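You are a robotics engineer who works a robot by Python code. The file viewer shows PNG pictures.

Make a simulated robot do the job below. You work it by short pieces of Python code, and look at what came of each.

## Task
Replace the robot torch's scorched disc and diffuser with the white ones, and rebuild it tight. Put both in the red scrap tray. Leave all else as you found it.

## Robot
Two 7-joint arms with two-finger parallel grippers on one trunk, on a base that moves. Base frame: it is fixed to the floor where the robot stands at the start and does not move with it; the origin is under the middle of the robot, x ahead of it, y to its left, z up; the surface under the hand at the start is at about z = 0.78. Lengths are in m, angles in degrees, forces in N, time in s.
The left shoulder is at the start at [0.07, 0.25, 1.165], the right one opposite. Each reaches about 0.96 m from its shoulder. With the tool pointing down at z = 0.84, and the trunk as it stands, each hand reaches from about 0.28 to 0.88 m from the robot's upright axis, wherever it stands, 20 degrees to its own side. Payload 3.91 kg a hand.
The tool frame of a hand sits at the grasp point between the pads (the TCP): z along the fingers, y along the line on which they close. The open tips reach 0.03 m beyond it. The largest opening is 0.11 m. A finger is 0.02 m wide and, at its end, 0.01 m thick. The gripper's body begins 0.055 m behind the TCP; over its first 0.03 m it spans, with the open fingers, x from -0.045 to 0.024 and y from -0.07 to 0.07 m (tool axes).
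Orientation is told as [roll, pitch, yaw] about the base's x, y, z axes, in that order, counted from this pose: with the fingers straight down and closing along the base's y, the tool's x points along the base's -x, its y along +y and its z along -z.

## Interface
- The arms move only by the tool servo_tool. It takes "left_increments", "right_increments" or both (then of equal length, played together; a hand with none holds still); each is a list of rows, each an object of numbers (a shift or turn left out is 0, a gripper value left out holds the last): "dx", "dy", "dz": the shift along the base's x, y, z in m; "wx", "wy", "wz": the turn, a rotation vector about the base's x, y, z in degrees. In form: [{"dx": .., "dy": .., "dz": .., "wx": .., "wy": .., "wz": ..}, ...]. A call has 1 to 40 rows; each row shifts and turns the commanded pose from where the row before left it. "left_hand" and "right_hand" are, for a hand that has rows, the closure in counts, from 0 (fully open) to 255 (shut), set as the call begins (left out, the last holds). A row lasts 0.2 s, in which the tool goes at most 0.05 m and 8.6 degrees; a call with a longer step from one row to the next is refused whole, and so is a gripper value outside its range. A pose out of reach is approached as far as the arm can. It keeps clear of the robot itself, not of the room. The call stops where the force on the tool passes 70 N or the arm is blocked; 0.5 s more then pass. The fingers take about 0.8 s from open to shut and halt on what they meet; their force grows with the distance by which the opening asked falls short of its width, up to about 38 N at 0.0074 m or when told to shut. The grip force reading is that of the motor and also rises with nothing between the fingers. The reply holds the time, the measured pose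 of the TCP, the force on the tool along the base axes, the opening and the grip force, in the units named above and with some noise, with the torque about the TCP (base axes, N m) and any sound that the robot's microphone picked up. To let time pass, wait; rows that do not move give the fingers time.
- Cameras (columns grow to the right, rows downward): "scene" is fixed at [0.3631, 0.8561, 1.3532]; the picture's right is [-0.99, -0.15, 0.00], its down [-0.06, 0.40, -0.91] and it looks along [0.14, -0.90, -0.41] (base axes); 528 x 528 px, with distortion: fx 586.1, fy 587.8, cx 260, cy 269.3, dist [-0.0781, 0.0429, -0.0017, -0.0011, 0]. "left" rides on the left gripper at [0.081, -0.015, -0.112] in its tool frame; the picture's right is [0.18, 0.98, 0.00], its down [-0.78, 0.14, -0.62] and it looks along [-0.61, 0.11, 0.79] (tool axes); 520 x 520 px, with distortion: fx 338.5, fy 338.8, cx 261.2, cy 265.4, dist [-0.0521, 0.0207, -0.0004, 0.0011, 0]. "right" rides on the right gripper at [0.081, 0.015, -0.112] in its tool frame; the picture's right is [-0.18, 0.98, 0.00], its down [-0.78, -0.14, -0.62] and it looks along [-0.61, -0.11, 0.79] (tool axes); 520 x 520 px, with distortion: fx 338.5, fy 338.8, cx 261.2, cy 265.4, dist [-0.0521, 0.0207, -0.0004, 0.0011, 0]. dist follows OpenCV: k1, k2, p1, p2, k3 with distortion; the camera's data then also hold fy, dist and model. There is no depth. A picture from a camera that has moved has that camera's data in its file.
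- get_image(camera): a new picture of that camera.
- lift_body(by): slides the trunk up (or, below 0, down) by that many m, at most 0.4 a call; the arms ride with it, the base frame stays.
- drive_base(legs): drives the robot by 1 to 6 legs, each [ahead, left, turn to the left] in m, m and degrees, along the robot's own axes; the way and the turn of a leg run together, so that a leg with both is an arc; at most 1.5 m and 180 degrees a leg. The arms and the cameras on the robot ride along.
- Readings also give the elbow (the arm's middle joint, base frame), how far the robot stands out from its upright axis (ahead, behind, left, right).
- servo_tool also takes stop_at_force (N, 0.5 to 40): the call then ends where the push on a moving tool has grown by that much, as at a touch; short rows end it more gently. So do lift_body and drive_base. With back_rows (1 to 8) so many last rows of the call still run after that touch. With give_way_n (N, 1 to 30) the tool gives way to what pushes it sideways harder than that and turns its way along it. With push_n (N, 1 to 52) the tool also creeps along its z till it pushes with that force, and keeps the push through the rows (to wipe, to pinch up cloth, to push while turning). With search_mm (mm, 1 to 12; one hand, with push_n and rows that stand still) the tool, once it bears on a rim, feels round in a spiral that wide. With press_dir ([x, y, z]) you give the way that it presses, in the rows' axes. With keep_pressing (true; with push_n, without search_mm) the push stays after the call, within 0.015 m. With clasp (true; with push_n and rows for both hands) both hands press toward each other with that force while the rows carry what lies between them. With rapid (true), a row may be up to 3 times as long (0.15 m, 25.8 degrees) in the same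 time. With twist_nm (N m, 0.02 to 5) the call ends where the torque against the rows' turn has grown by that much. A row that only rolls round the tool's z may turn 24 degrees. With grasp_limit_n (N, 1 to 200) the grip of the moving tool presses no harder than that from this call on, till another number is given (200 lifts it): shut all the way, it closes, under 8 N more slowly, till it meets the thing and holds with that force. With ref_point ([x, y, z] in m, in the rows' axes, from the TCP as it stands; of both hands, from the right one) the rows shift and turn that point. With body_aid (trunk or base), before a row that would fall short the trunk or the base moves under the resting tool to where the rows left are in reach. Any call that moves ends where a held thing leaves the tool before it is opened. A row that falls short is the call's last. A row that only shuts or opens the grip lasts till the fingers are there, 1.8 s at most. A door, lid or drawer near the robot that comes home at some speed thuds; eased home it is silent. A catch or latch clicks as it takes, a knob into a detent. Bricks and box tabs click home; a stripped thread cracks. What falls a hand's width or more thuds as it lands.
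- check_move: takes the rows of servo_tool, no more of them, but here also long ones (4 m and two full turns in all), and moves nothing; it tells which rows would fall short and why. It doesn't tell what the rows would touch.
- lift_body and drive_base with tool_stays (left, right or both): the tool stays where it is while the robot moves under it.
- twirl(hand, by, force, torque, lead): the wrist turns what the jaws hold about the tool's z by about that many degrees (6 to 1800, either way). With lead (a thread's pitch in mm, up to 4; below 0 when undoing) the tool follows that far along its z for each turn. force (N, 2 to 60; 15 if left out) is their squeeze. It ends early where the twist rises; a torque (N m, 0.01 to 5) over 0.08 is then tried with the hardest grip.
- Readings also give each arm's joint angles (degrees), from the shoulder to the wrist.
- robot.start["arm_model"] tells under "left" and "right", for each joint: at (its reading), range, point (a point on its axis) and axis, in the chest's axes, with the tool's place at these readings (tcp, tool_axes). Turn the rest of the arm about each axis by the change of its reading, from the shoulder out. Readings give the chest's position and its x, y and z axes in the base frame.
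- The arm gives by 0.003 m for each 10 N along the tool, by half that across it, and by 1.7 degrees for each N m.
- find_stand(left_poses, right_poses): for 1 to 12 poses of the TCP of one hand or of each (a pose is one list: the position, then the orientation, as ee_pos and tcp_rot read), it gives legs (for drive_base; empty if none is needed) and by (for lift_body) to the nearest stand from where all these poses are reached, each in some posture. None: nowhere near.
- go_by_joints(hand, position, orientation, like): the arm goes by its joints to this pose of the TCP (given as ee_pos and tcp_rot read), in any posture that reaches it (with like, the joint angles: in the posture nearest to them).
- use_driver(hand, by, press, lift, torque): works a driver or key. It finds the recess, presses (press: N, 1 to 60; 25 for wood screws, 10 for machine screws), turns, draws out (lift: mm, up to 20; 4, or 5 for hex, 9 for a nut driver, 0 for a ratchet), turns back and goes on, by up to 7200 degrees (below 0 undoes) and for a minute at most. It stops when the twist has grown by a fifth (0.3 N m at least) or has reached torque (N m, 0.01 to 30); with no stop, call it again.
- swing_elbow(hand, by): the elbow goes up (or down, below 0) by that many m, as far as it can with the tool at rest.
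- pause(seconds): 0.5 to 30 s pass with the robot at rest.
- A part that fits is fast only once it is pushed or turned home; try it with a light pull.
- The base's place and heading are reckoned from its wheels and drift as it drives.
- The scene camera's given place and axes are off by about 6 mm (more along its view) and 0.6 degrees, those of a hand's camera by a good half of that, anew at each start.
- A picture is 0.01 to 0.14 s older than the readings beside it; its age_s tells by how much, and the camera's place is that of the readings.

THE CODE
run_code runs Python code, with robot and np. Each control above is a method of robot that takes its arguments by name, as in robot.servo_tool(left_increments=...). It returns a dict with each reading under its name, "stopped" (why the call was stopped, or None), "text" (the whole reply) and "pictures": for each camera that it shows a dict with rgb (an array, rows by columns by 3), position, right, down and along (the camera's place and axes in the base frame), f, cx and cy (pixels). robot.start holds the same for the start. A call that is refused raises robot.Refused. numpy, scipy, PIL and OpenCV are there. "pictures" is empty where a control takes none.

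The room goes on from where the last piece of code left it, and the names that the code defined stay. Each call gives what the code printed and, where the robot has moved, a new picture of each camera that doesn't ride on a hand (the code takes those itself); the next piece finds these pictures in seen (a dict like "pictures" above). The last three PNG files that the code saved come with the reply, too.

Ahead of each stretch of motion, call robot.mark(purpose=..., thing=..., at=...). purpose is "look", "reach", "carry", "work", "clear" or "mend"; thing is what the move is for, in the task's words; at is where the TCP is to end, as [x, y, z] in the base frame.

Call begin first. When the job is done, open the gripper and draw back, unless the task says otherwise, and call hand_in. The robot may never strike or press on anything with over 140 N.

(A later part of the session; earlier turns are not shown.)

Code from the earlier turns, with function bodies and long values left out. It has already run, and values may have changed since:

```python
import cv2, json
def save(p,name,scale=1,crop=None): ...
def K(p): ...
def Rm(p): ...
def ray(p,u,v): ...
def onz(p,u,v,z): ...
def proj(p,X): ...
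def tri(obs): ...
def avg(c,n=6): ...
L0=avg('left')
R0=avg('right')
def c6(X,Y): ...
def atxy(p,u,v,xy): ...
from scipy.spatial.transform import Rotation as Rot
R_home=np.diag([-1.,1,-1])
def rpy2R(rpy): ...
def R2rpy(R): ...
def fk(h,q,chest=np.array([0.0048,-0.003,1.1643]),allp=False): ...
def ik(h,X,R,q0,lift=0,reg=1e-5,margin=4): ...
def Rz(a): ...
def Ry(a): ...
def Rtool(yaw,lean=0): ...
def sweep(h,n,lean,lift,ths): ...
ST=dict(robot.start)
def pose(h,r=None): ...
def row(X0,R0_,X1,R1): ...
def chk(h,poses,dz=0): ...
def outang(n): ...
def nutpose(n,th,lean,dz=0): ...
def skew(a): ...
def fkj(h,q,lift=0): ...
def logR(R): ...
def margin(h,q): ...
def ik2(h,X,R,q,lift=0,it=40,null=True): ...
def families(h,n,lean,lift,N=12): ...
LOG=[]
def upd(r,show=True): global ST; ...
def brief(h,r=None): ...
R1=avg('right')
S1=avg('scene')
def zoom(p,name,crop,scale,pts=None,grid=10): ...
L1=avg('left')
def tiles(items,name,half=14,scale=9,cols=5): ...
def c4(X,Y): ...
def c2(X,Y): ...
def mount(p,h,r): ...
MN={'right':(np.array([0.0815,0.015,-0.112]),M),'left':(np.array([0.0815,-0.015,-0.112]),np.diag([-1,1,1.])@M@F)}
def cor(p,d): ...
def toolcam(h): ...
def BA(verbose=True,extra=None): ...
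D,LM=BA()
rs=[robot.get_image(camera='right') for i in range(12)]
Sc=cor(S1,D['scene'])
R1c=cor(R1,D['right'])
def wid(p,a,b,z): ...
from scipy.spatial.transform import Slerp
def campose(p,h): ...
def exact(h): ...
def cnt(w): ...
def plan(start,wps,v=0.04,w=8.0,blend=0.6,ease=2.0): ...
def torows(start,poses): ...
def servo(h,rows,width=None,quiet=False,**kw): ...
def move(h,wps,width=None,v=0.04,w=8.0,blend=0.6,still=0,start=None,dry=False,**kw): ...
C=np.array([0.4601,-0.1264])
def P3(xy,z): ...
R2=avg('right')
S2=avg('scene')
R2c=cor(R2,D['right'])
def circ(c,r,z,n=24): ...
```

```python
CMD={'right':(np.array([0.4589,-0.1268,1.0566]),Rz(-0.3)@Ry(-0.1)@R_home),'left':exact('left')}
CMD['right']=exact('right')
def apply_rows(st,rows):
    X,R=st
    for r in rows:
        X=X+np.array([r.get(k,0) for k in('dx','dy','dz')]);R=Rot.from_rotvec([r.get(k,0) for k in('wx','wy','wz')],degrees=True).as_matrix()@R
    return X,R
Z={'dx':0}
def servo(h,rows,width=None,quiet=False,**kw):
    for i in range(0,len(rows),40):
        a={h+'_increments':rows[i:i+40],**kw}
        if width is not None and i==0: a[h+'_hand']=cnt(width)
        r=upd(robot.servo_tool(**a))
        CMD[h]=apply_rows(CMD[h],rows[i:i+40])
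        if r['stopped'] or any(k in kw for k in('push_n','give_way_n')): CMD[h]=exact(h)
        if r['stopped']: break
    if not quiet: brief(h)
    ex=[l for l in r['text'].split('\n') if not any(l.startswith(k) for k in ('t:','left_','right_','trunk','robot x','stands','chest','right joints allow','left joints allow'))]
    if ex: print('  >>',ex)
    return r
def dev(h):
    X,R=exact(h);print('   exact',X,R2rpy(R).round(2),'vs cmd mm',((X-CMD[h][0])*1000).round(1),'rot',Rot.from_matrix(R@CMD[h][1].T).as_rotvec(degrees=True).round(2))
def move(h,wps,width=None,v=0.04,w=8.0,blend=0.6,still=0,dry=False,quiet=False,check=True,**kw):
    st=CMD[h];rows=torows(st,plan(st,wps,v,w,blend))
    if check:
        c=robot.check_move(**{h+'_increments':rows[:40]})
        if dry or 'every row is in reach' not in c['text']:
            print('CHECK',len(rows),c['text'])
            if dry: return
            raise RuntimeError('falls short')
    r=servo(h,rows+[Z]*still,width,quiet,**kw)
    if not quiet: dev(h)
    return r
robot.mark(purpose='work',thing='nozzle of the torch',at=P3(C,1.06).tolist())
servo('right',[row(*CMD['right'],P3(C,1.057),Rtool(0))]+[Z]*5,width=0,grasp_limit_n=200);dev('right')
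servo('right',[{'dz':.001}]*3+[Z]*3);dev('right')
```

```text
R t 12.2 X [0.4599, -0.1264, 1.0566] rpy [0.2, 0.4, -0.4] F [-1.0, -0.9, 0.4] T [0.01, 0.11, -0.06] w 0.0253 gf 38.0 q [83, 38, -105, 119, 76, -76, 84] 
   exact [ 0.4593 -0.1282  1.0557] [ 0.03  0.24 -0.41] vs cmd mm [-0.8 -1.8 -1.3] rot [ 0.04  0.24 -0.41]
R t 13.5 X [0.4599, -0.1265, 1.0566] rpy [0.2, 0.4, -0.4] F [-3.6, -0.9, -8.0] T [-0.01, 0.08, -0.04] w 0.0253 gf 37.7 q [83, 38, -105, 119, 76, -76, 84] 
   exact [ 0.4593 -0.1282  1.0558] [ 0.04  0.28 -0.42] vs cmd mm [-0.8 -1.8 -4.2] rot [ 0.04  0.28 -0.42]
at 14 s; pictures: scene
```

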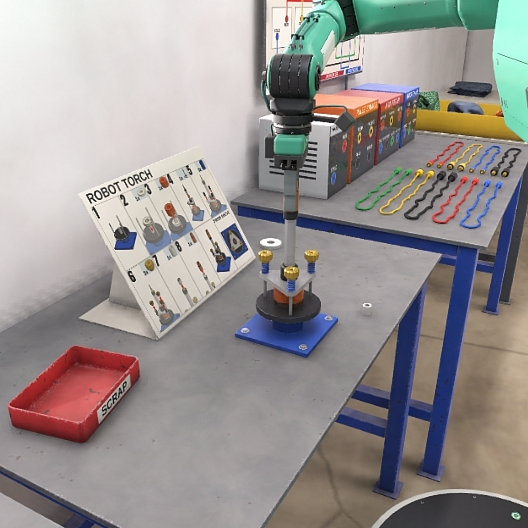

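```python
def frompose(p,h,X,R):
    q=dict(p);q['position']=X+R@MN[h][0];q['right'],q['down'],q['along']=MN[h][1]@R.T;return q
R3=avg('right')
for p,r in((R2,LOG[-3]),(R3,LOG[-1])):
    print(proj(cor(p,D['right']),[LM['b1'],LM['b2']]).ravel(),proj(cor(frompose(p,'right',*pose('right',r)),D['right']),[LM['b1'],LM['b2']]).ravel())
g=lambda p,c:cv2.cvtColor(p['rgb'][c[1]:c[3],c[0]:c[2]],cv2.COLOR_RGB2GRAY).astype(np.float32)
print(cv2.phaseCorrelate(g(R2,(175,0,345,70)),g(R3,(175,0,345,70))))
servo('right',[{'dz':-.0012,'wz':2},{'wz':3},{'wz':3}],twist_nm=0.8)
servo('right',[{'wz':6}]*7+[{'wz':3}],twist_nm=0.8)
```

```text
[198.8089  23.5142 325.5579  48.0418] [198.8207  23.5161 325.7853  47.9256]
[200.8776  26.2033 327.3802  50.1684] [198.4695  26.7362 324.6444  50.5986]
((0.5682527025081328, 2.7143263426395663), 0.6697622814296205)
R t 14.4 X [0.4596, -0.125, 1.0587] rpy [0.2, 0.4, 7.6] F [-0.2, -0.2, -1.8] T [-0.04, 0.03, 0.0] w 0.0253 gf 38.2 q [84, 38, -105, 119, 77, -76, 76] 
  >> ['heard: pop']
R t 16.5 X [0.4596, -0.1253, 1.0592] rpy [0.0, 0.3, 52.9] F [-0.3, -0.5, -0.6] T [-0.02, 0.02, -0.03] w 0.0253 gf 38.3 q [87, 37, -108, 119, 78, -74, 32]
at 16 s; pictures: scene
```

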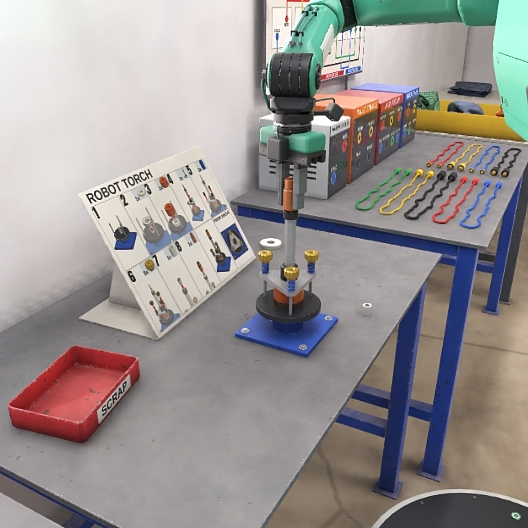

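```python
CMD['right']=(np.array([0.4602,-0.1258,1.0585]),Rz(52.9)@Ry(0.23)@R_home)
def dev(h):
    X,R=pose(h);X2,R2_=exact(h)
    print('   cmd',CMD[h][0],R2rpy(CMD[h][1]).round(1),'read-cmd',((X-CMD[h][0])*1000).round(1),'cam-cmd',((X2-CMD[h][0])*1000).round(1),'rot',Rot.from_matrix(R@CMD[h][1].T).as_rotvec(degrees=True).round(2),Rot.from_matrix(R2_@CMD[h][1].T).as_rotvec(degrees=True).round(2))
NOZP=np.array([0.28,-0.40])
Rn=Rtool(53)
robot.mark(purpose='carry',thing='nozzle of the torch',at=P3(NOZP,0.817).tolist())
move('right',[(P3([.4601,-.126],1.075),Rn,0.008),(P3([.4601,-.126],1.135),Rn,0.02)],stop_at_force=None) if False else None
move('right',[(P3([.4601,-.126],1.075),Rn,0.008),(P3([.4601,-.126],1.135),Rn,0.02)])
R4=avg('right');S4=avg('scene')
zoom(R4,'r.png',(130,0,400,360),3,None,20)
zoom(S4,'s.png',(250,120,340,260),8)
```

```text
R t 18.4 X [0.4603, -0.1252, 1.1337] rpy [0.1, 0.3, 52.7] F [-1.0, 0.1, -1.9] T [0.0, 0.02, 0.04] w 0.0253 gf 37.6 q [94, 38, -104, 122, 86, -79, 31] 
   cmd [ 0.4601 -0.126   1.135 ] [ 0.  0. 53.] read-cmd [ 0.2  0.8 -1.3] cam-cmd [-1.2  0.2 -0.1] rot [-0.18  0.26 -0.3 ] [-0.2   0.21 -0.09]
at 18 s; pictures: scene, r.png, s.png
```

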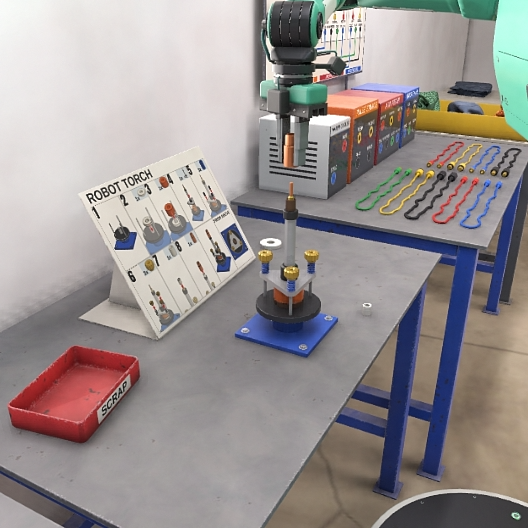

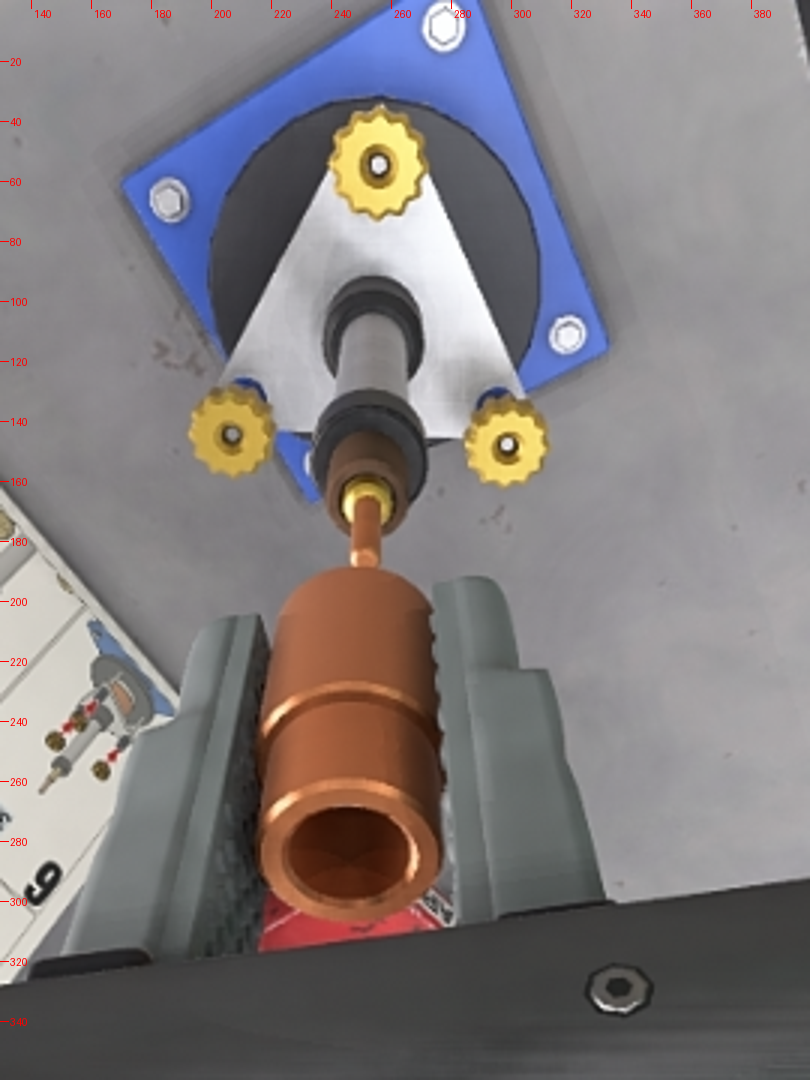

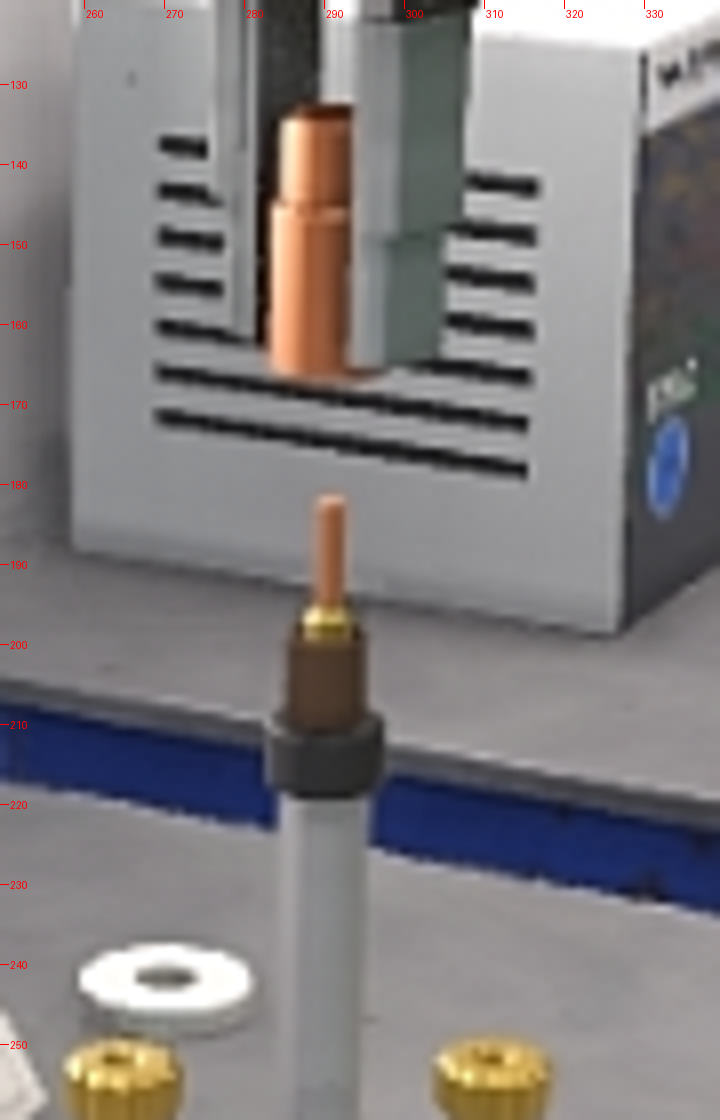

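```python
move('right',[(P3([.37,-.28],1.10),Rn),(P3(NOZP,0.90),Rn),(P3(NOZP,0.826),Rn,0.025)],v=0.045,blend=1.2)
servo('right',[{'dz':-.002}]*8,stop_at_force=3);dev('right')
zoom(avg('right'),'r.png',(130,100,400,360),3,None,20)
```

```text
R t 21.7 X [0.2803, -0.4009, 0.8256] rpy [0.2, 0.3, 52.7] F [-0.5, 0.2, -1.1] T [0.01, 0.0, 0.0] w 0.0253 gf 37.8 q [55, 71, -120, 115, 39, -44, 18] 
   cmd [ 0.28  -0.4    0.826] [ 0.  0. 53.] read-cmd [ 0.3 -0.9 -0.4] cam-cmd [-0.7 -0.4 -0.1] rot [-0.12  0.34 -0.3 ] [-0.07  0.16 -0.16]
R t 23.8 X [0.2784, -0.3992, 0.8138] rpy [0.2, 0.3, 52.7] F [-0.3, -0.3, 0.2] T [-0.02, 0.01, 0.01] w 0.0253 gf 38.0 q [54, 70, -120, 113, 38, -43, 18] STOP:stopped in row 8 (right hand): the force on the tool changed by as much as was asked; the commanded pose now lies on the row's line, as far along as the tool got
  >> ["stopped in row 8 (right hand): the force on the tool changed by as much as was asked; the commanded pose now lies on the row's line, as far along as the tool got"]
   cmd [ 0.2786 -0.401   0.815 ] [ 0.1  0.2 52.8] read-cmd [-0.2  1.8 -1.2] cam-cmd [0. 0. 0.] rot [-0.03  0.14 -0.15] [0. 0. 0.]
at 24 s; pictures: scene, r.png
```

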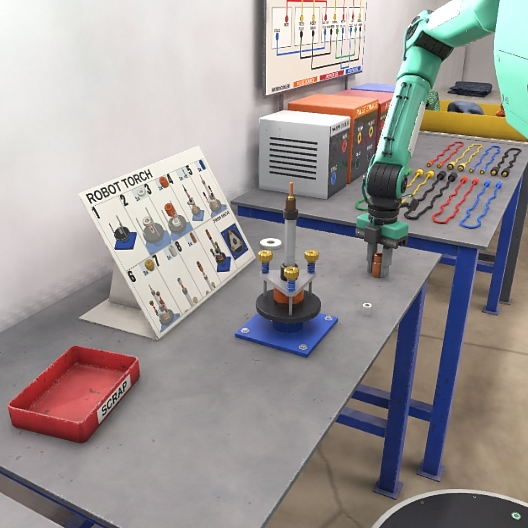

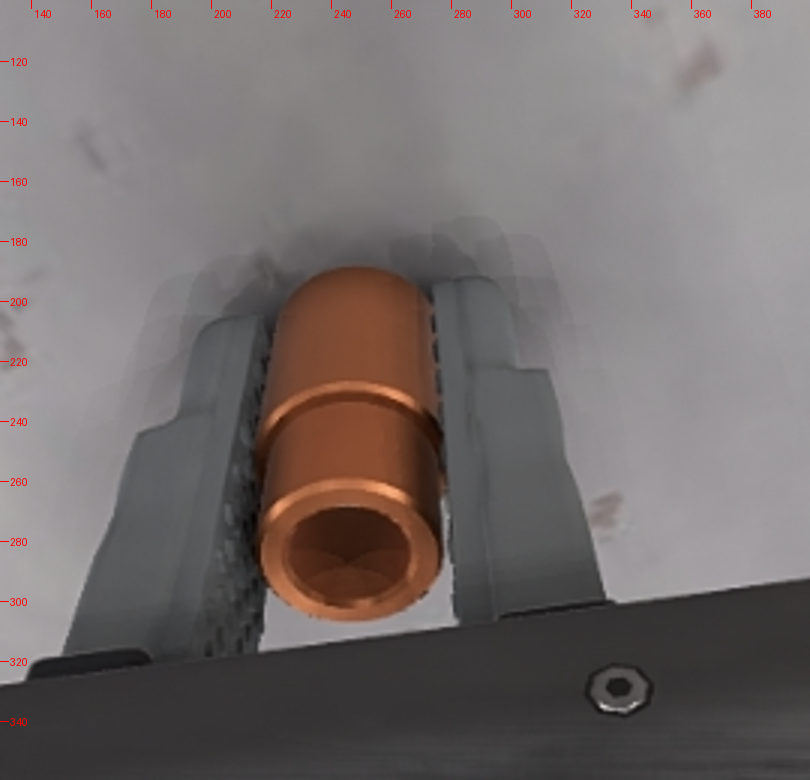

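```python
CMD['right']=(P3(NOZP,0.8145),Rn); NOZZ=0.8145
CMD['left']=(np.array([0.643,0.0587,1.4838]),rpy2R([0.1,0.1,0]))
L0c=cor(L0,D['left']);L1c=cor(L1,D['left'])
for a,b,c in [((535,203),(532,156),(139,358)),((738,277),(688,212),(84,424)),((675,412),(640,323),(9,405)),((490,355),(497,276),(76,346))]:
    print(tri([(L0c,*c2(*a)),(L1c,*c2(*b)),(Sc,*c)]))
R4c=cor(R4,D['right'])
def c3(X,Y): return (130+(X+.5)/3-.5,(Y+.5)/3-.5)
R2c=cor(R2,D['right'])
print('B',tri([(R4c,*c3(379,164)),(R2c,*c3(188,299)),(R1c,*c4(386,273))]))
print('C',tri([(R4c,*c3(507,444)),(R2c,*c3(570,363)),(R1c,*c4(749,344))]))
print('A',onz(R4c,*c3(232,434),0.927),'B',onz(R4c,*c3(379,164),0.927),'C',onz(R4c,*c3(507,444),0.927))
ANG={'A':-20.,'B':220.,'C':100.}
ANG['B']=-140.
STUD={n:C+0.05*np.array([np.cos(np.radians(a)),np.sin(np.radians(a))]) for n,a in ANG.items()};print(STUD)
def tp(pt,R,tz=0.03,tx=0): return (np.array(pt,float)-R@np.array([tx,0,tz]),R)
def back(P,d): return (P[0]-P[1][:,2]*d,P[1])
def up(P,d): return (P[0]+np.array([0,0,d]),P[1])
Rd=Rtool(-80,-30);Gd=tp(P3(C,1.0278),Rd)
Rb=Rtool(40,-35);Gb=tp(P3(STUD['B'],0.921),Rb)
move('left',[back(Gd,0.16),back(Gd,0.07),Gd,up(Gd,.07),tp([.62,.08,1.05],Rtool(-45,-30)),tp([.765,.19,.79],Rtool(-10,-30))],dry=True)
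move('right',[up(CMD['right'],0.07),back(Gb,0.09),Gb],dry=True)
zoom(S4,'s.png',(250,235,330,315),12)
```

```text
(array([0.6865, 0.0722, 0.8167]), [0.0011, 0.0003, 0.0009])
(array([0.7097, 0.2461, 0.816 ]), [0.0014, 0.0014, 0.0009])
(array([0.8351, 0.23  , 0.8216]), [0.0013, 0.0014, 0.0025])
(array([0.8112, 0.0556, 0.8188]), [0.002, 0.0024, 0.0044])
B (array([ 0.4202, -0.1581,  0.9318]), [0.0011, 0.0003, 0.0012])
C (array([ 0.4496, -0.0777,  0.931 ]), [0.001, 0.0003, 0.0013])
A [ 0.5052 -0.1426  0.927 ] B [ 0.4195 -0.1579  0.927 ] C [ 0.4492 -0.0765  0.927 ]
{'A': array([ 0.5071, -0.1435]), 'B': array([ 0.4218, -0.1585]), 'C': array([ 0.4514, -0.0772])}
CHECK 33 every row is in reach
CHECK 13 every row is in reach
at 24 s; pictures: scene, s.png
```

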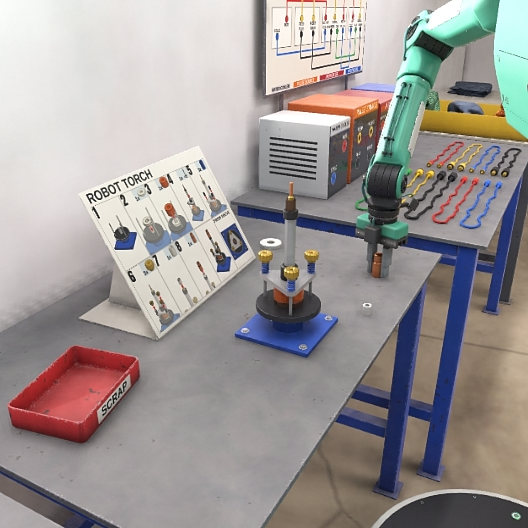

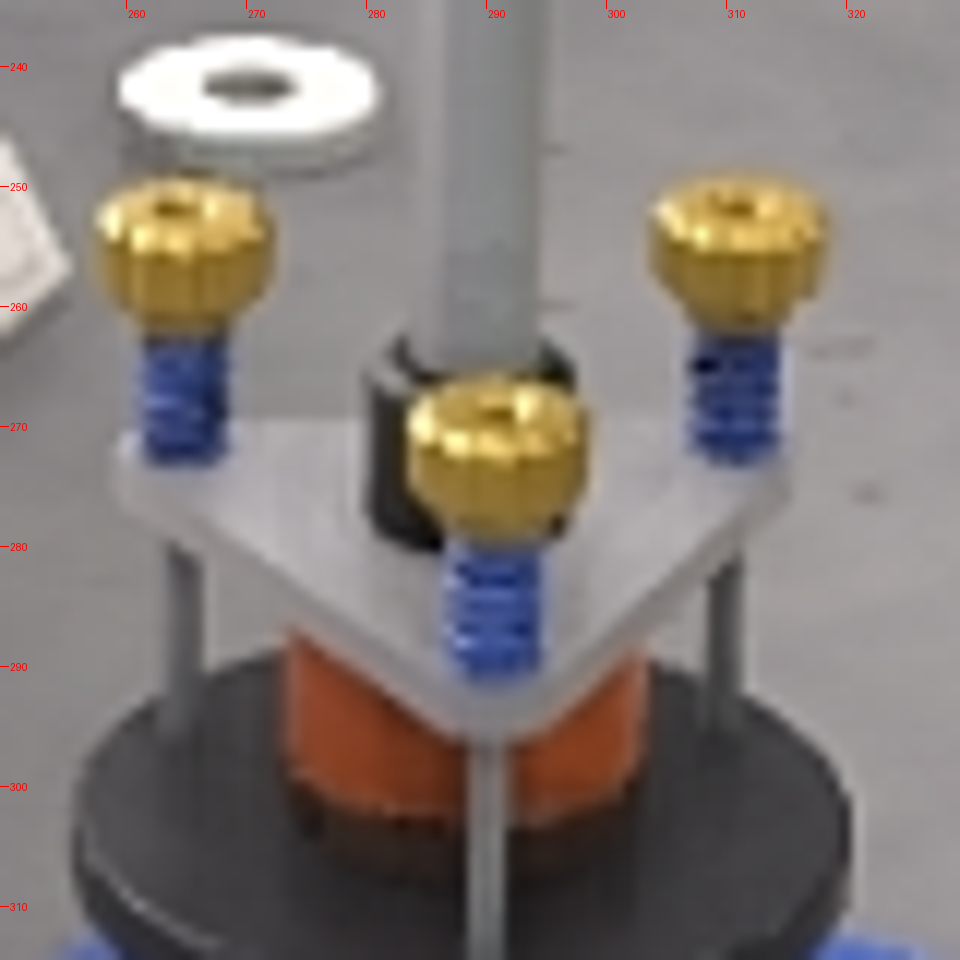

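```python
def extras(r):
    ex=[l for l in r['text'].split('\n') if not any(l.startswith(k) for k in ('t:','left_','right_','trunk','robot x','stands','chest','right joints allow','left joints allow'))]
    if ex: print('  >>',ex)
def resync(h,st,rows):
    """after a stop: commanded pose lies on the rows' path, as far as the tool got"""
    Xm=(pose(h)[0]+exact(h)[0])/2;Rm_=pose(h)[1];best=(1e9,None)
    P=st
    for r in rows:
        for f in np.linspace(0,1,41):
            Q=apply_rows(P,[{k:v*f for k,v in r.items()}])
            c=np.linalg.norm(Q[0]-Xm)**2+(0.2*np.linalg.norm(logR(Q[1]@Rm_.T)))**2
            if c<best[0]: best=(c,Q)
        P=apply_rows(P,[r])
    CMD[h]=best[1]
def servo(h,rows,width=None,quiet=False,**kw):
    for i in range(0,len(rows),40):
        a={h+'_increments':rows[i:i+40],**kw}
        if width is not None and i==0: a[h+'_hand']=cnt(width)
        st=CMD[h];r=upd(robot.servo_tool(**a))
        CMD[h]=apply_rows(st,rows[i:i+40])
        if any(k in kw for k in('push_n','give_way_n')):
            CMD[h]=((pose(h)[0]+exact(h)[0])/2,CMD[h][1] if not r['stopped'] else pose(h)[1])
        elif r['stopped']: resync(h,st,rows[i:i+40])
        if r['stopped']: break
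    if not quiet: brief(h,{**ST,'stopped':None})
    extras(r)
    return r
def move2(wl,wr,widths=(None,None),pre=(0,0),v=0.04,w=8.0,blend=0.8,**kw):
    rows={}
    for h,wp,p in (('left',wl,pre[0]),('right',wr,pre[1])):
        rows[h]=[Z]*p+torows(CMD[h],plan(CMD[h],wp,v,w,blend))
    n=max(map(len,rows.values()));assert n<=40,n
    for h in rows: rows[h]+=[Z]*(n-len(rows[h]))
    a={h+'_increments':rows[h] for h in rows}
    c=robot.check_move(**a)
    if 'every row is in reach' not in c['text']: print(c['text']);raise RuntimeError('short')
    for h,wd in zip(('left','right'),widths):
        if wd is not None: a[h+'_hand']=cnt(wd)
    r=upd(robot.servo_tool(**a,**kw))
    for h in rows:
        st=CMD[h];CMD[h]=apply_rows(st,rows[h])
        if r['stopped']: resync(h,st,rows[h])
        brief(h);dev(h)
    extras(r);return r
robot.mark(purpose='reach',thing='scorched diffuser',at=Gd[0].tolist())
move2([back(Gd,0.17),(*back(Gd,0.07),0.03)],[(*up(CMD['right'],0.06),0.025),up(back(Gb,0.13),-0.02),back(Gb,0.10)],widths=(0.04,0.042),pre=(0,2))
L2=avg('left');R5=avg('right');S5=avg('scene')
def camnow(h,p=None,P=None):
    """picture with pose from the commanded pose + calibration"""
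    p=p or avg(h,4);return cor(frompose(p,h,*(P or CMD[h])),D[h])
L2c=camnow('left',L2);R5c=camnow('right',R5)
zoom(L2,'l.png',(130,0,400,360),3,proj(L2c,circ(C,.003,1.071,8)+circ(C,.0085,1.04)+circ(C,.013,1.02)),20)
zoom(R5,'r.png',(130,0,400,360),3,proj(R5c,sum([circ(STUD[n],.013,.93)+circ(STUD[n],.007,.889,12) for n in 'ABC'],[])),20)
```

```text
L t 28.1 X [0.4503, -0.0751, 1.1162] rpy [0.0, -29.9, -79.9] F [0.1, 0.3, 0.5] T [0.03, -0.01, -0.06] w 0.0398 gf 0.0 q [75, 23, -92, 116, 67, -60, 16] 
   cmd [ 0.4514 -0.0772  1.1144] [  0. -30. -80.] read-cmd [-1.1  2.1  1.8] cam-cmd [-1.1  2.4  2.5] rot [0.1  0.02 0.1 ] [0.09 0.   0.01]
R t 28.1 X [0.3636, -0.2065, 1.0269] rpy [0.2, -35.0, 39.7] F [-0.5, -0.1, -0.3] T [0.04, -0.01, -0.02] w 0.0412 gf 0.0 q [58, 70, -104, 142, 18, -49, 55] 
   cmd [ 0.3647 -0.2065  1.0275] [  0. -35.  40.] read-cmd [-1.1 -0.  -0.6] cam-cmd [-1.9 -1.9  1.2] rot [ 0.13  0.1  -0.19] [ 0.12  0.05 -0.18]
at 28 s; pictures: scene, l.png, r.png
```

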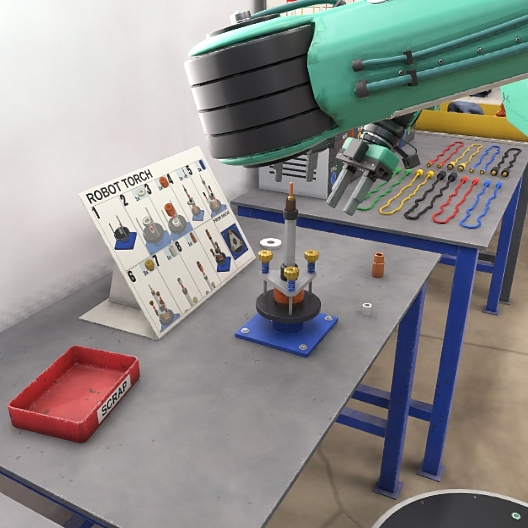

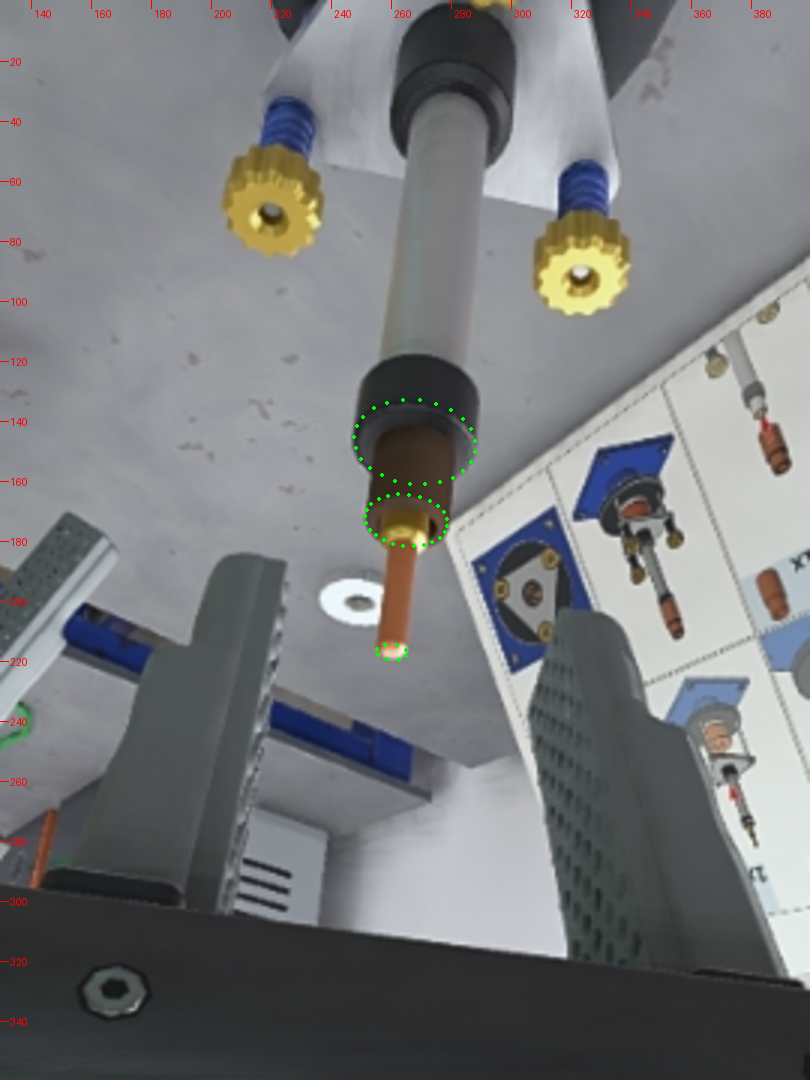

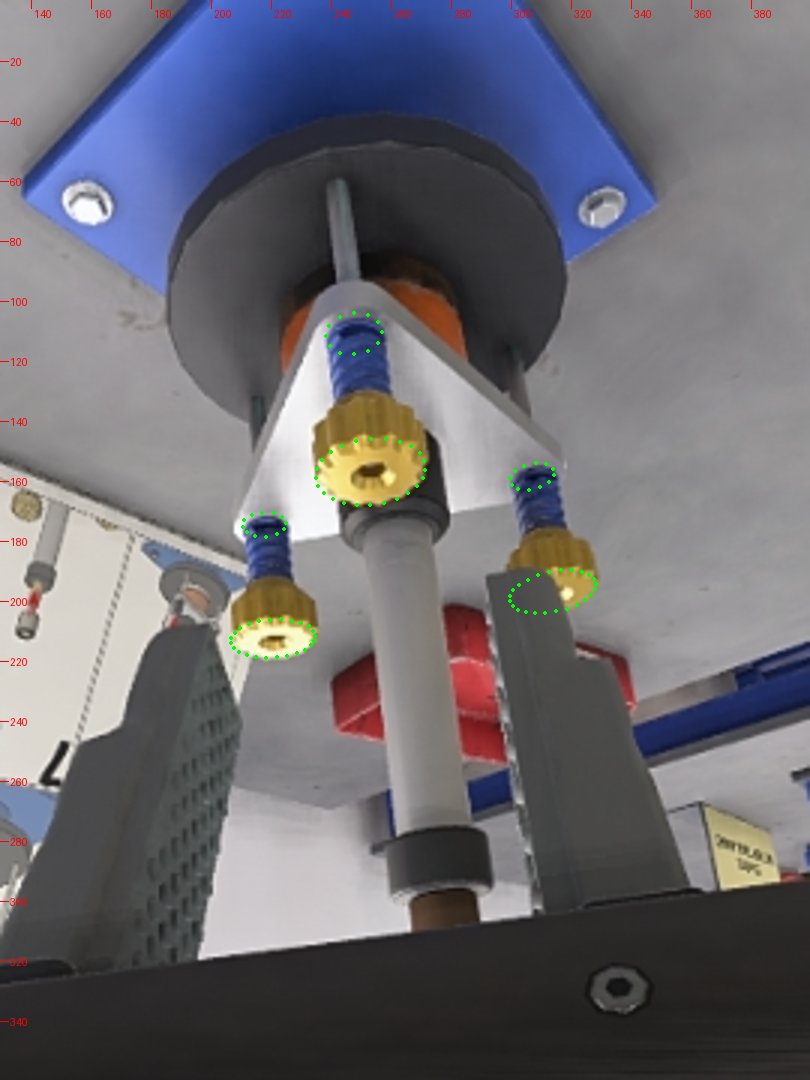

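```python
CMD['left']=(CMD['left'][0]+np.array([-.0005,.0018,.0018]),CMD['left'][1])
move('left',[Gd],v=0.02)
L3=avg('left');L3c=camnow('left',L3)
zoom(L3,'l.png',(190,130,360,330),5,proj(L3c,circ(C,.003,1.071,8)+circ(C,.0085,1.04)+circ(C,.013,1.02)),20)
```

```text
L t 29.7 X [0.457, -0.1103, 1.0527] rpy [0.0, -29.8, -79.9] F [0.6, 0.6, -0.5] T [0.01, 0.05, -0.03] w 0.0398 gf 0.1 q [70, 18, -96, 108, 61, -56, 15] 
   cmd [ 0.4575 -0.1116  1.0538] [  0. -30. -80.] read-cmd [-0.5  1.3 -1.1] cam-cmd [-0.3  1.   0.4] rot [0.2  0.03 0.1 ] [0.08 0.18 0.11]
at 30 s; pictures: scene, l.png
```

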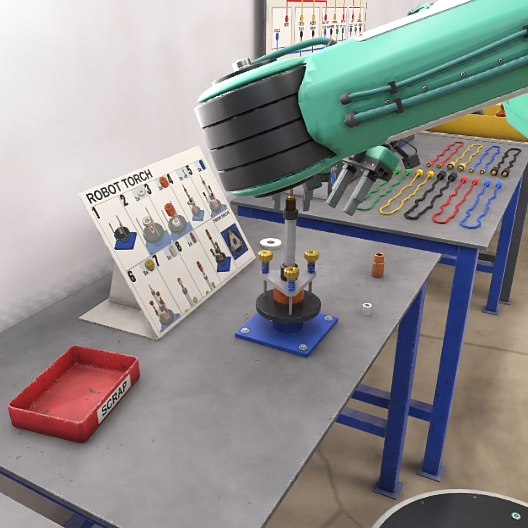

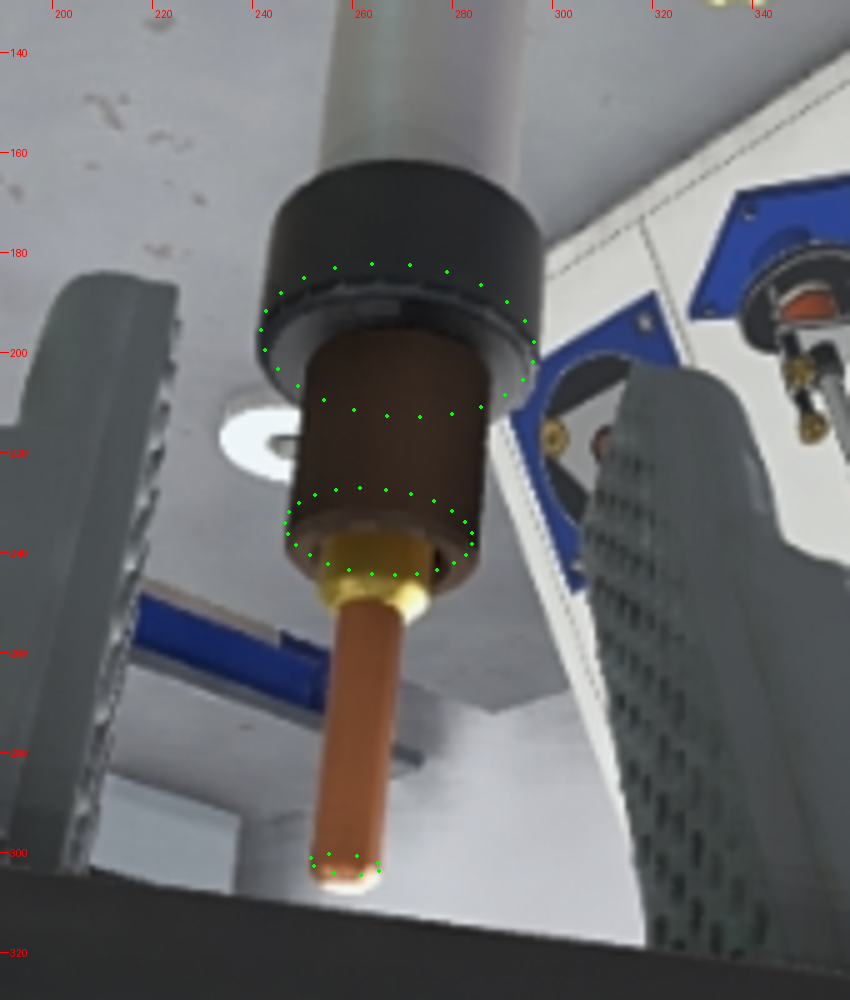

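```python
servo('left',[{'dz':.0015}]+[Z]*5,width=0,grasp_limit_n=10)
robot.mark(purpose='carry',thing='scorched diffuser',at=[0.75,0.19,0.815])
P0=CMD['left']
servo('left',[{'dz':.002},{'dz':.003}],stop_at_force=8)
L4=avg('left');zoom(L4,'l.png',(190,130,360,330),5,None,20)
```

```text
L t 31.5 X [0.4562, -0.1115, 1.0537] rpy [0.0, -29.8, -79.9] F [0.2, 0.3, 0.1] T [0.01, -0.01, -0.01] w 0.0171 gf 4.8 q [71, 18, -95, 109, 61, -56, 15] 
L t 32.4 X [0.4564, -0.1103, 1.0588] rpy [0.0, -29.8, -79.9] F [-0.1, 0.2, -0.5] T [-0.01, -0.04, 0.0] w 0.017 gf 10.2 q [71, 18, -95, 109, 62, -57, 16]
at 32 s; pictures: scene, l.png
```

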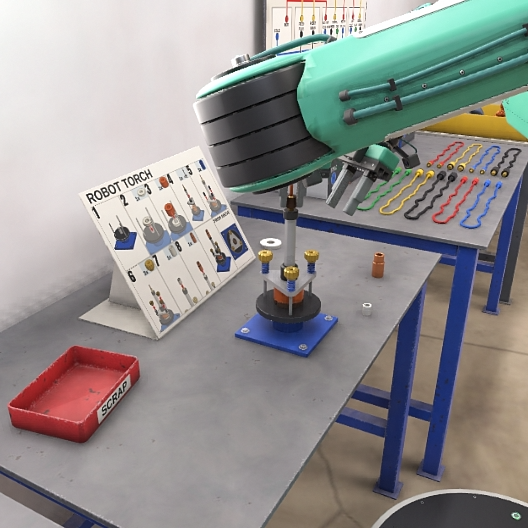

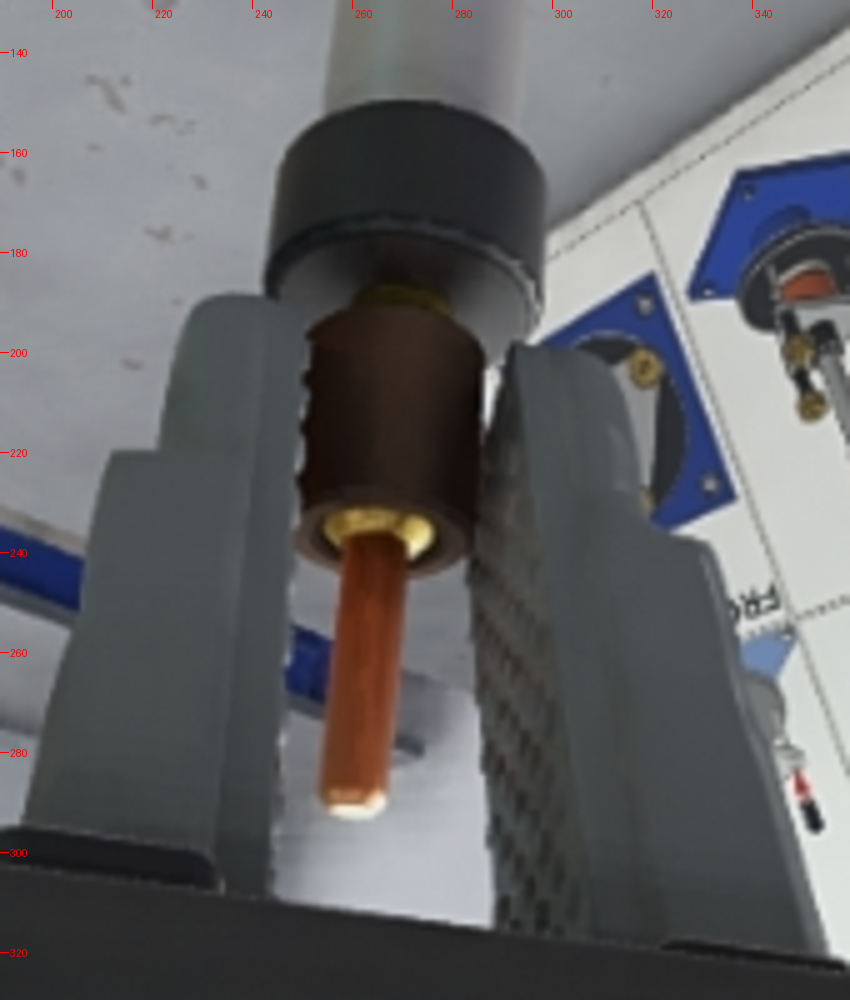

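```python
Rt=Rtool(-15,-30);TD=np.array([0.762,0.19])
move('left',[(*up(CMD['left'],0.02),0.01),(*up(CMD['left'],0.075),0.02),tp([.62,.08,1.06],Rtool(-48,-30)),tp(P3(TD,0.88),Rt),(*tp(P3(TD,0.803),Rt),0.025)],v=0.045,blend=0.9)
L5=avg('left');save(L5,'l.png',2)
```

```text
L t 37.3 X [0.7475, 0.1946, 0.8296] rpy [-0.1, -30.1, -14.8] F [0.9, 0.2, -0.2] T [0.03, 0.0, -0.03] w 0.017 gf 10.3 q [55, 24, -88, 55, 52, -35, 33] 
   cmd [0.7475 0.1939 0.829 ] [  0. -30. -15.] read-cmd [-0.   0.7  0.6] cam-cmd [-0.5  2.7  0.1] rot [-0.11 -0.07  0.15] [-0.09  0.01  0.14]
at 37 s; pictures: scene, l.png
```

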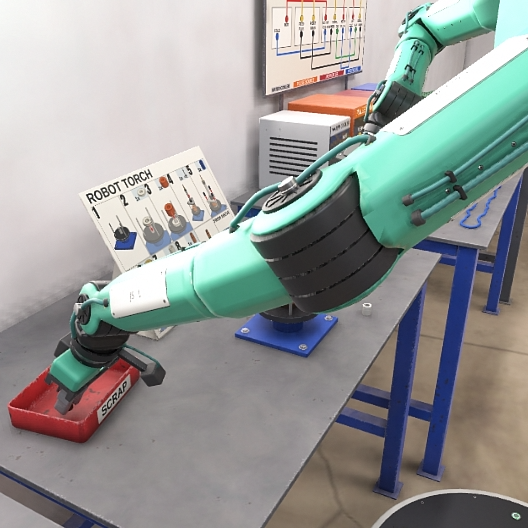

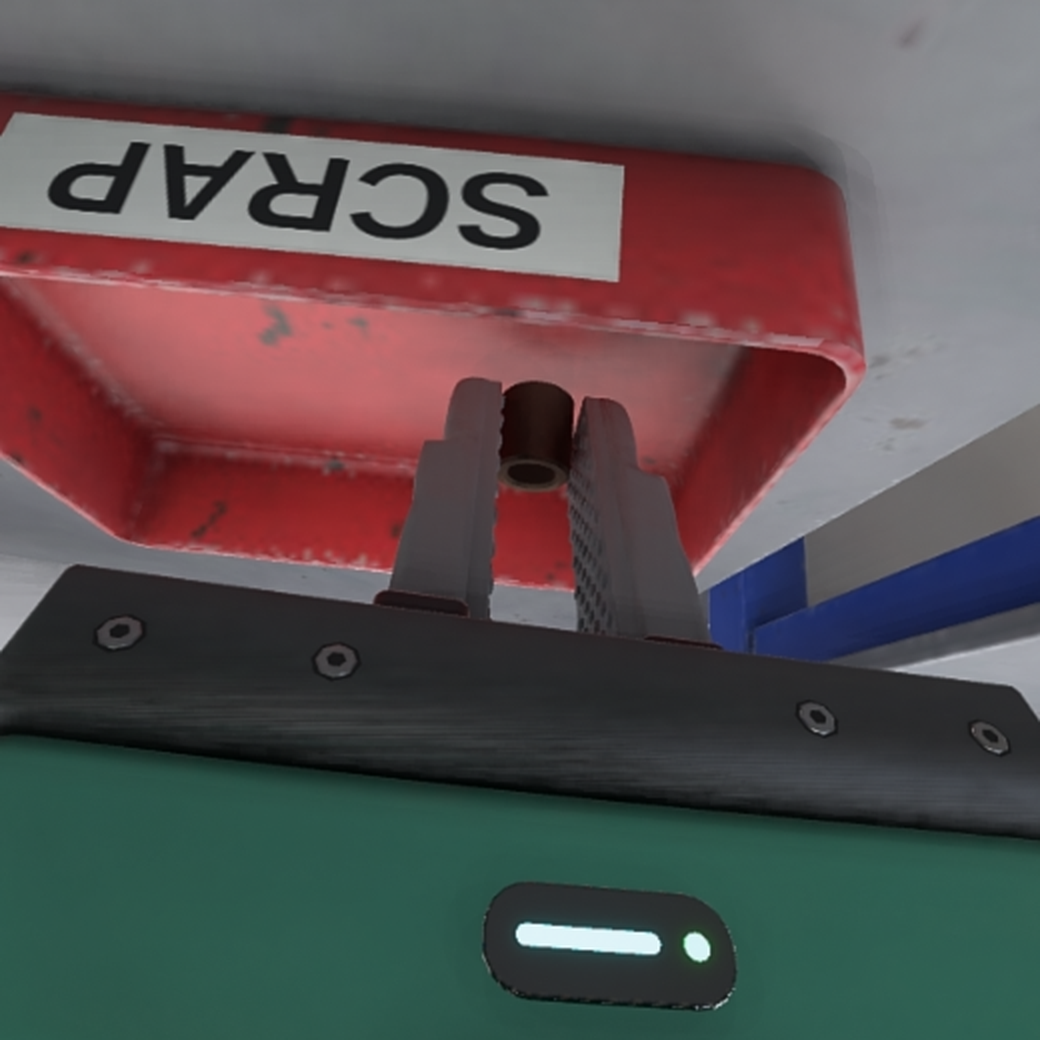

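```python
servo('left',[{'dz':-.002}]*9,stop_at_force=2.5);dev('left')
LEAN={'A':32,'B':-35,'C':-35}
def Rnut(n,th,lean=None):
    lean=lean or LEAN[n]; return Rtool(ANG[n]+(0 if lean>0 else 180)+th,lean)
def Gnut(n,th,z=0.9188,xy=None,lean=None):
    lean=lean or LEAN[n]
    return tp(P3(STUD[n] if xy is None else xy,z),Rnut(n,th,lean),0.03,-0.003*np.sign(lean))
def arc(n,t0,t1,z0=0.9188,z1=None,**k):
    z1=z0 if z1 is None else z1;m=max(2,int(abs(t1-t0)/10)+1)
    return [Gnut(n,t,z,**k) for t,z in zip(np.linspace(t0,t1,m),np.linspace(z0,z1,m))]
def chk2(h,poses):
    return robot.check_move(**{h+'_increments':torows(CMD[h],poses)})['text']
for t0,t1 in [(-75,75),(-60,90),(-90,90)]:
    print(t0,t1,chk2('right',[back(Gnut('B',t0*.5),.06),back(Gnut('B',t0),.03)]+arc('B',t0,t1)+arc('B',t1,t0)[1:-1]))
```

```text
L t 39.4 X [0.7471, 0.1951, 0.8169] rpy [0.0, -30.1, -14.9] F [0.6, 0.1, 0.2] T [-0.01, -0.01, 0.0] w 0.017 gf 9.8 q [54, 23, -88, 52, 52, -34, 32] 
  >> ["stopped in row 8 (left hand): the force on the tool changed by as much as was asked; the commanded pose now lies on the row's line, as far along as the tool got"]
   cmd [0.7475 0.1939 0.8177] [  0. -30. -15.] read-cmd [-0.4  1.2 -0.8] cam-cmd [0.  2.6 0.8] rot [-0.03 -0.1   0.1 ] [-0.07 -0.08 -0.03]
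-75 75 every row is in reach
-60 90 every row is in reach
-90 90 every row is in reach
at 39 s; pictures: scene
```

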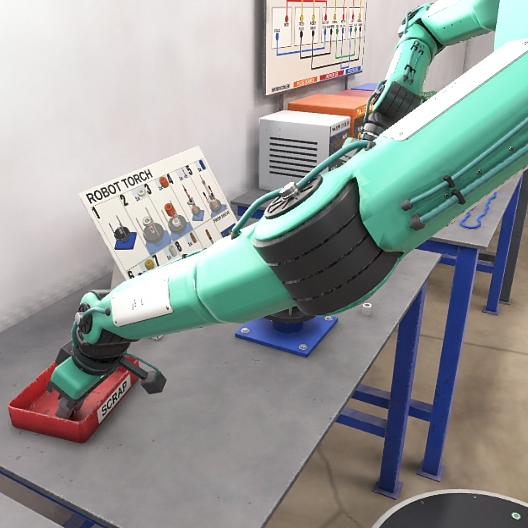

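```python
def box(x0,x1,y0,y1,z0,z1,s=0.004):
    g=[np.linspace(a,b,max(2,int((b-a)/s)+1)) for a,b in((x0,x1),(y0,y1),(z0,z1))]
    return np.array(np.meshgrid(*g)).reshape(3,-1).T
def gpts(h,w,fingers=True):
    P=[box(-.024,.024,-.065,.065,-.115,-.055),box(-.045,-.024,-.04,.04,-.11,-.062),box(-.042,.042,-.042,.042,-.24,-.115,.008),box(.072,.11,*( (-.003,.036) if h=='right' else (-.036,.003)),-.145,-.108),box(.03,.08,-.02,.02,-.14,-.125)]
    for s in (1,-1):
        if fingers:
            for b in (box(-.01,.01,w/2,w/2+.01,.005,.03,.002),box(-.01,.01,w/2,w/2+.02,-.045,.005,.003),box(-.014,.014,w/2,w/2+.03,-.055,-.045)):
                P.append(b*np.array([1,s,1]))
    return np.vstack(P)
def cyl_d(P,c,r,z0,z1):
    dr=np.linalg.norm(P[:,:2]-c,axis=1)-r;dz=np.maximum(z0-P[:,2],P[:,2]-z1)
    return np.where((dr>0)&(dz>0),np.hypot(dr,dz),np.maximum(dr,dz))
def obstacles(skip=()):
    O={'tube':(C,.010,.89,1.01),'hub':(C,.016,.889,.914),'collar':(C,.0135,1.005,1.022),'tip':(C,.005,1.02,1.073),'plate':(C,.062,.88,.889)}
    for n in 'ABC': O['nut'+n]=(STUD[n],.0135,.889,.931)
    return {k:v for k,v in O.items() if k not in skip}
def clearance(h,poses,w,O):
    G=gpts(h,w);out={}
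    for P in poses:
        W=P[0]+G@P[1].T
        for k,o in O.items(): out[k]=min(out.get(k,9),cyl_d(W,*o).min())
        out['table']=min(out.get('table',9),W[:,2].min()-.78)
    return {k:round(float(v)*1000,1) for k,v in out.items()}
for n,h in (('B','right'),('A','right'),('C','left')):
    for lim in (75,90): print(n,lim,clearance(h,arc(n,-lim,lim),.036,obstacles(['nut'+n])))
wr=[back(Gnut('B',-45),.06),back(Gnut('B',-75),.03),(*Gnut('B',-75),0.012)]
print(clearance('right',plan(CMD['right'],wr),.038,obstacles()))
WAITL=back(Gnut('C',0),.14)
wl=[(*up(CMD['left'],0.06),0.025),tp([.62,.12,.98],Rtool(-45,-33)),WAITL]
robot.mark(purpose='reach',thing='thumb nut of the torch',at=Gnut('B',-75)[0].tolist())
move2(wl,wr,widths=(0.036,0.038),pre=(2,0))
R6=avg('right');L6=avg('left')
zoom(R6,'r.png',(170,110,340,310),5,proj(camnow('right',R6),circ(STUD['B'],.013,.93)+circ(STUD['B'],.007,.889,12)),20)
save(L6,'l.png',2)
```

```text
B 75 {'tube': 9.6, 'hub': 9.3, 'collar': 14.2, 'tip': 22.7, 'plate': 25.8, 'nutA': 32.5, 'nutC': 32.5, 'table': 134.8}
B 90 {'tube': 2.6, 'hub': 6.7, 'collar': 3.3, 'tip': 11.8, 'plate': 25.8, 'nutA': 29.9, 'nutC': 29.9, 'table': 134.8}
A 75 {'tube': 8.3, 'hub': 9.3, 'collar': 21.6, 'tip': 15.1, 'plate': 26.1, 'nutB': 32.7, 'nutC': 32.7, 'table': 135.1}
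A 90 {'tube': 2.2, 'hub': 6.8, 'collar': 8.7, 'tip': 11.3, 'plate': 26.1, 'nutB': 30.8, 'nutC': 30.8, 'table': 135.1}
C 75 {'tube': 9.6, 'hub': 9.3, 'collar': 14.2, 'tip': 22.7, 'plate': 25.8, 'nutA': 32.5, 'nutB': 32.5, 'table': 134.8}
C 90 {'tube': 2.6, 'hub': 6.7, 'collar': 3.3, 'tip': 11.8, 'plate': 25.8, 'nutA': 29.9, 'nutB': 29.9, 'table': 134.8}
{'tube': 9.1, 'hub': 8.7, 'collar': 14.2, 'tip': 22.7, 'plate': 25.8, 'nutA': 46.5, 'nutB': 5.5, 'nutC': 31.5, 'table': 134.8}
L t 43.9 X [0.4341, 0.0174, 1.0586] rpy [-0.3, -34.9, -79.7] F [-0.5, 0.5, -0.4] T [-0.01, -0.03, 0.0] w 0.0359 gf 0.0 q [68, 40, -95, 123, 61, -49, 8] 
   cmd [0.4349 0.0164 1.0598] [ -0. -35. -80.] read-cmd [-0.8  1.  -1.2] cam-cmd [-2.   2.2  0.9] rot [0.06 0.26 0.13] [0.05 0.37 0.15]
R t 43.9 X [0.4101, -0.1509, 0.9445] rpy [0.1, -35.1, -35.2] F [-1.4, -0.8, -0.6] T [0.02, -0.05, 0.0] w 0.0385 gf 0.0 q [37, 34, -86, 122, 8, -108, 116] 
   cmd [ 0.4097 -0.1501  0.9451] [  0. -35. -35.] read-cmd [ 0.4 -0.8 -0.6] cam-cmd [-1.9 -1.7  0.3] rot [ 0.01 -0.13 -0.14] [-0.03 -0.14 -0.19]
at 44 s; pictures: scene, r.png, l.png
```

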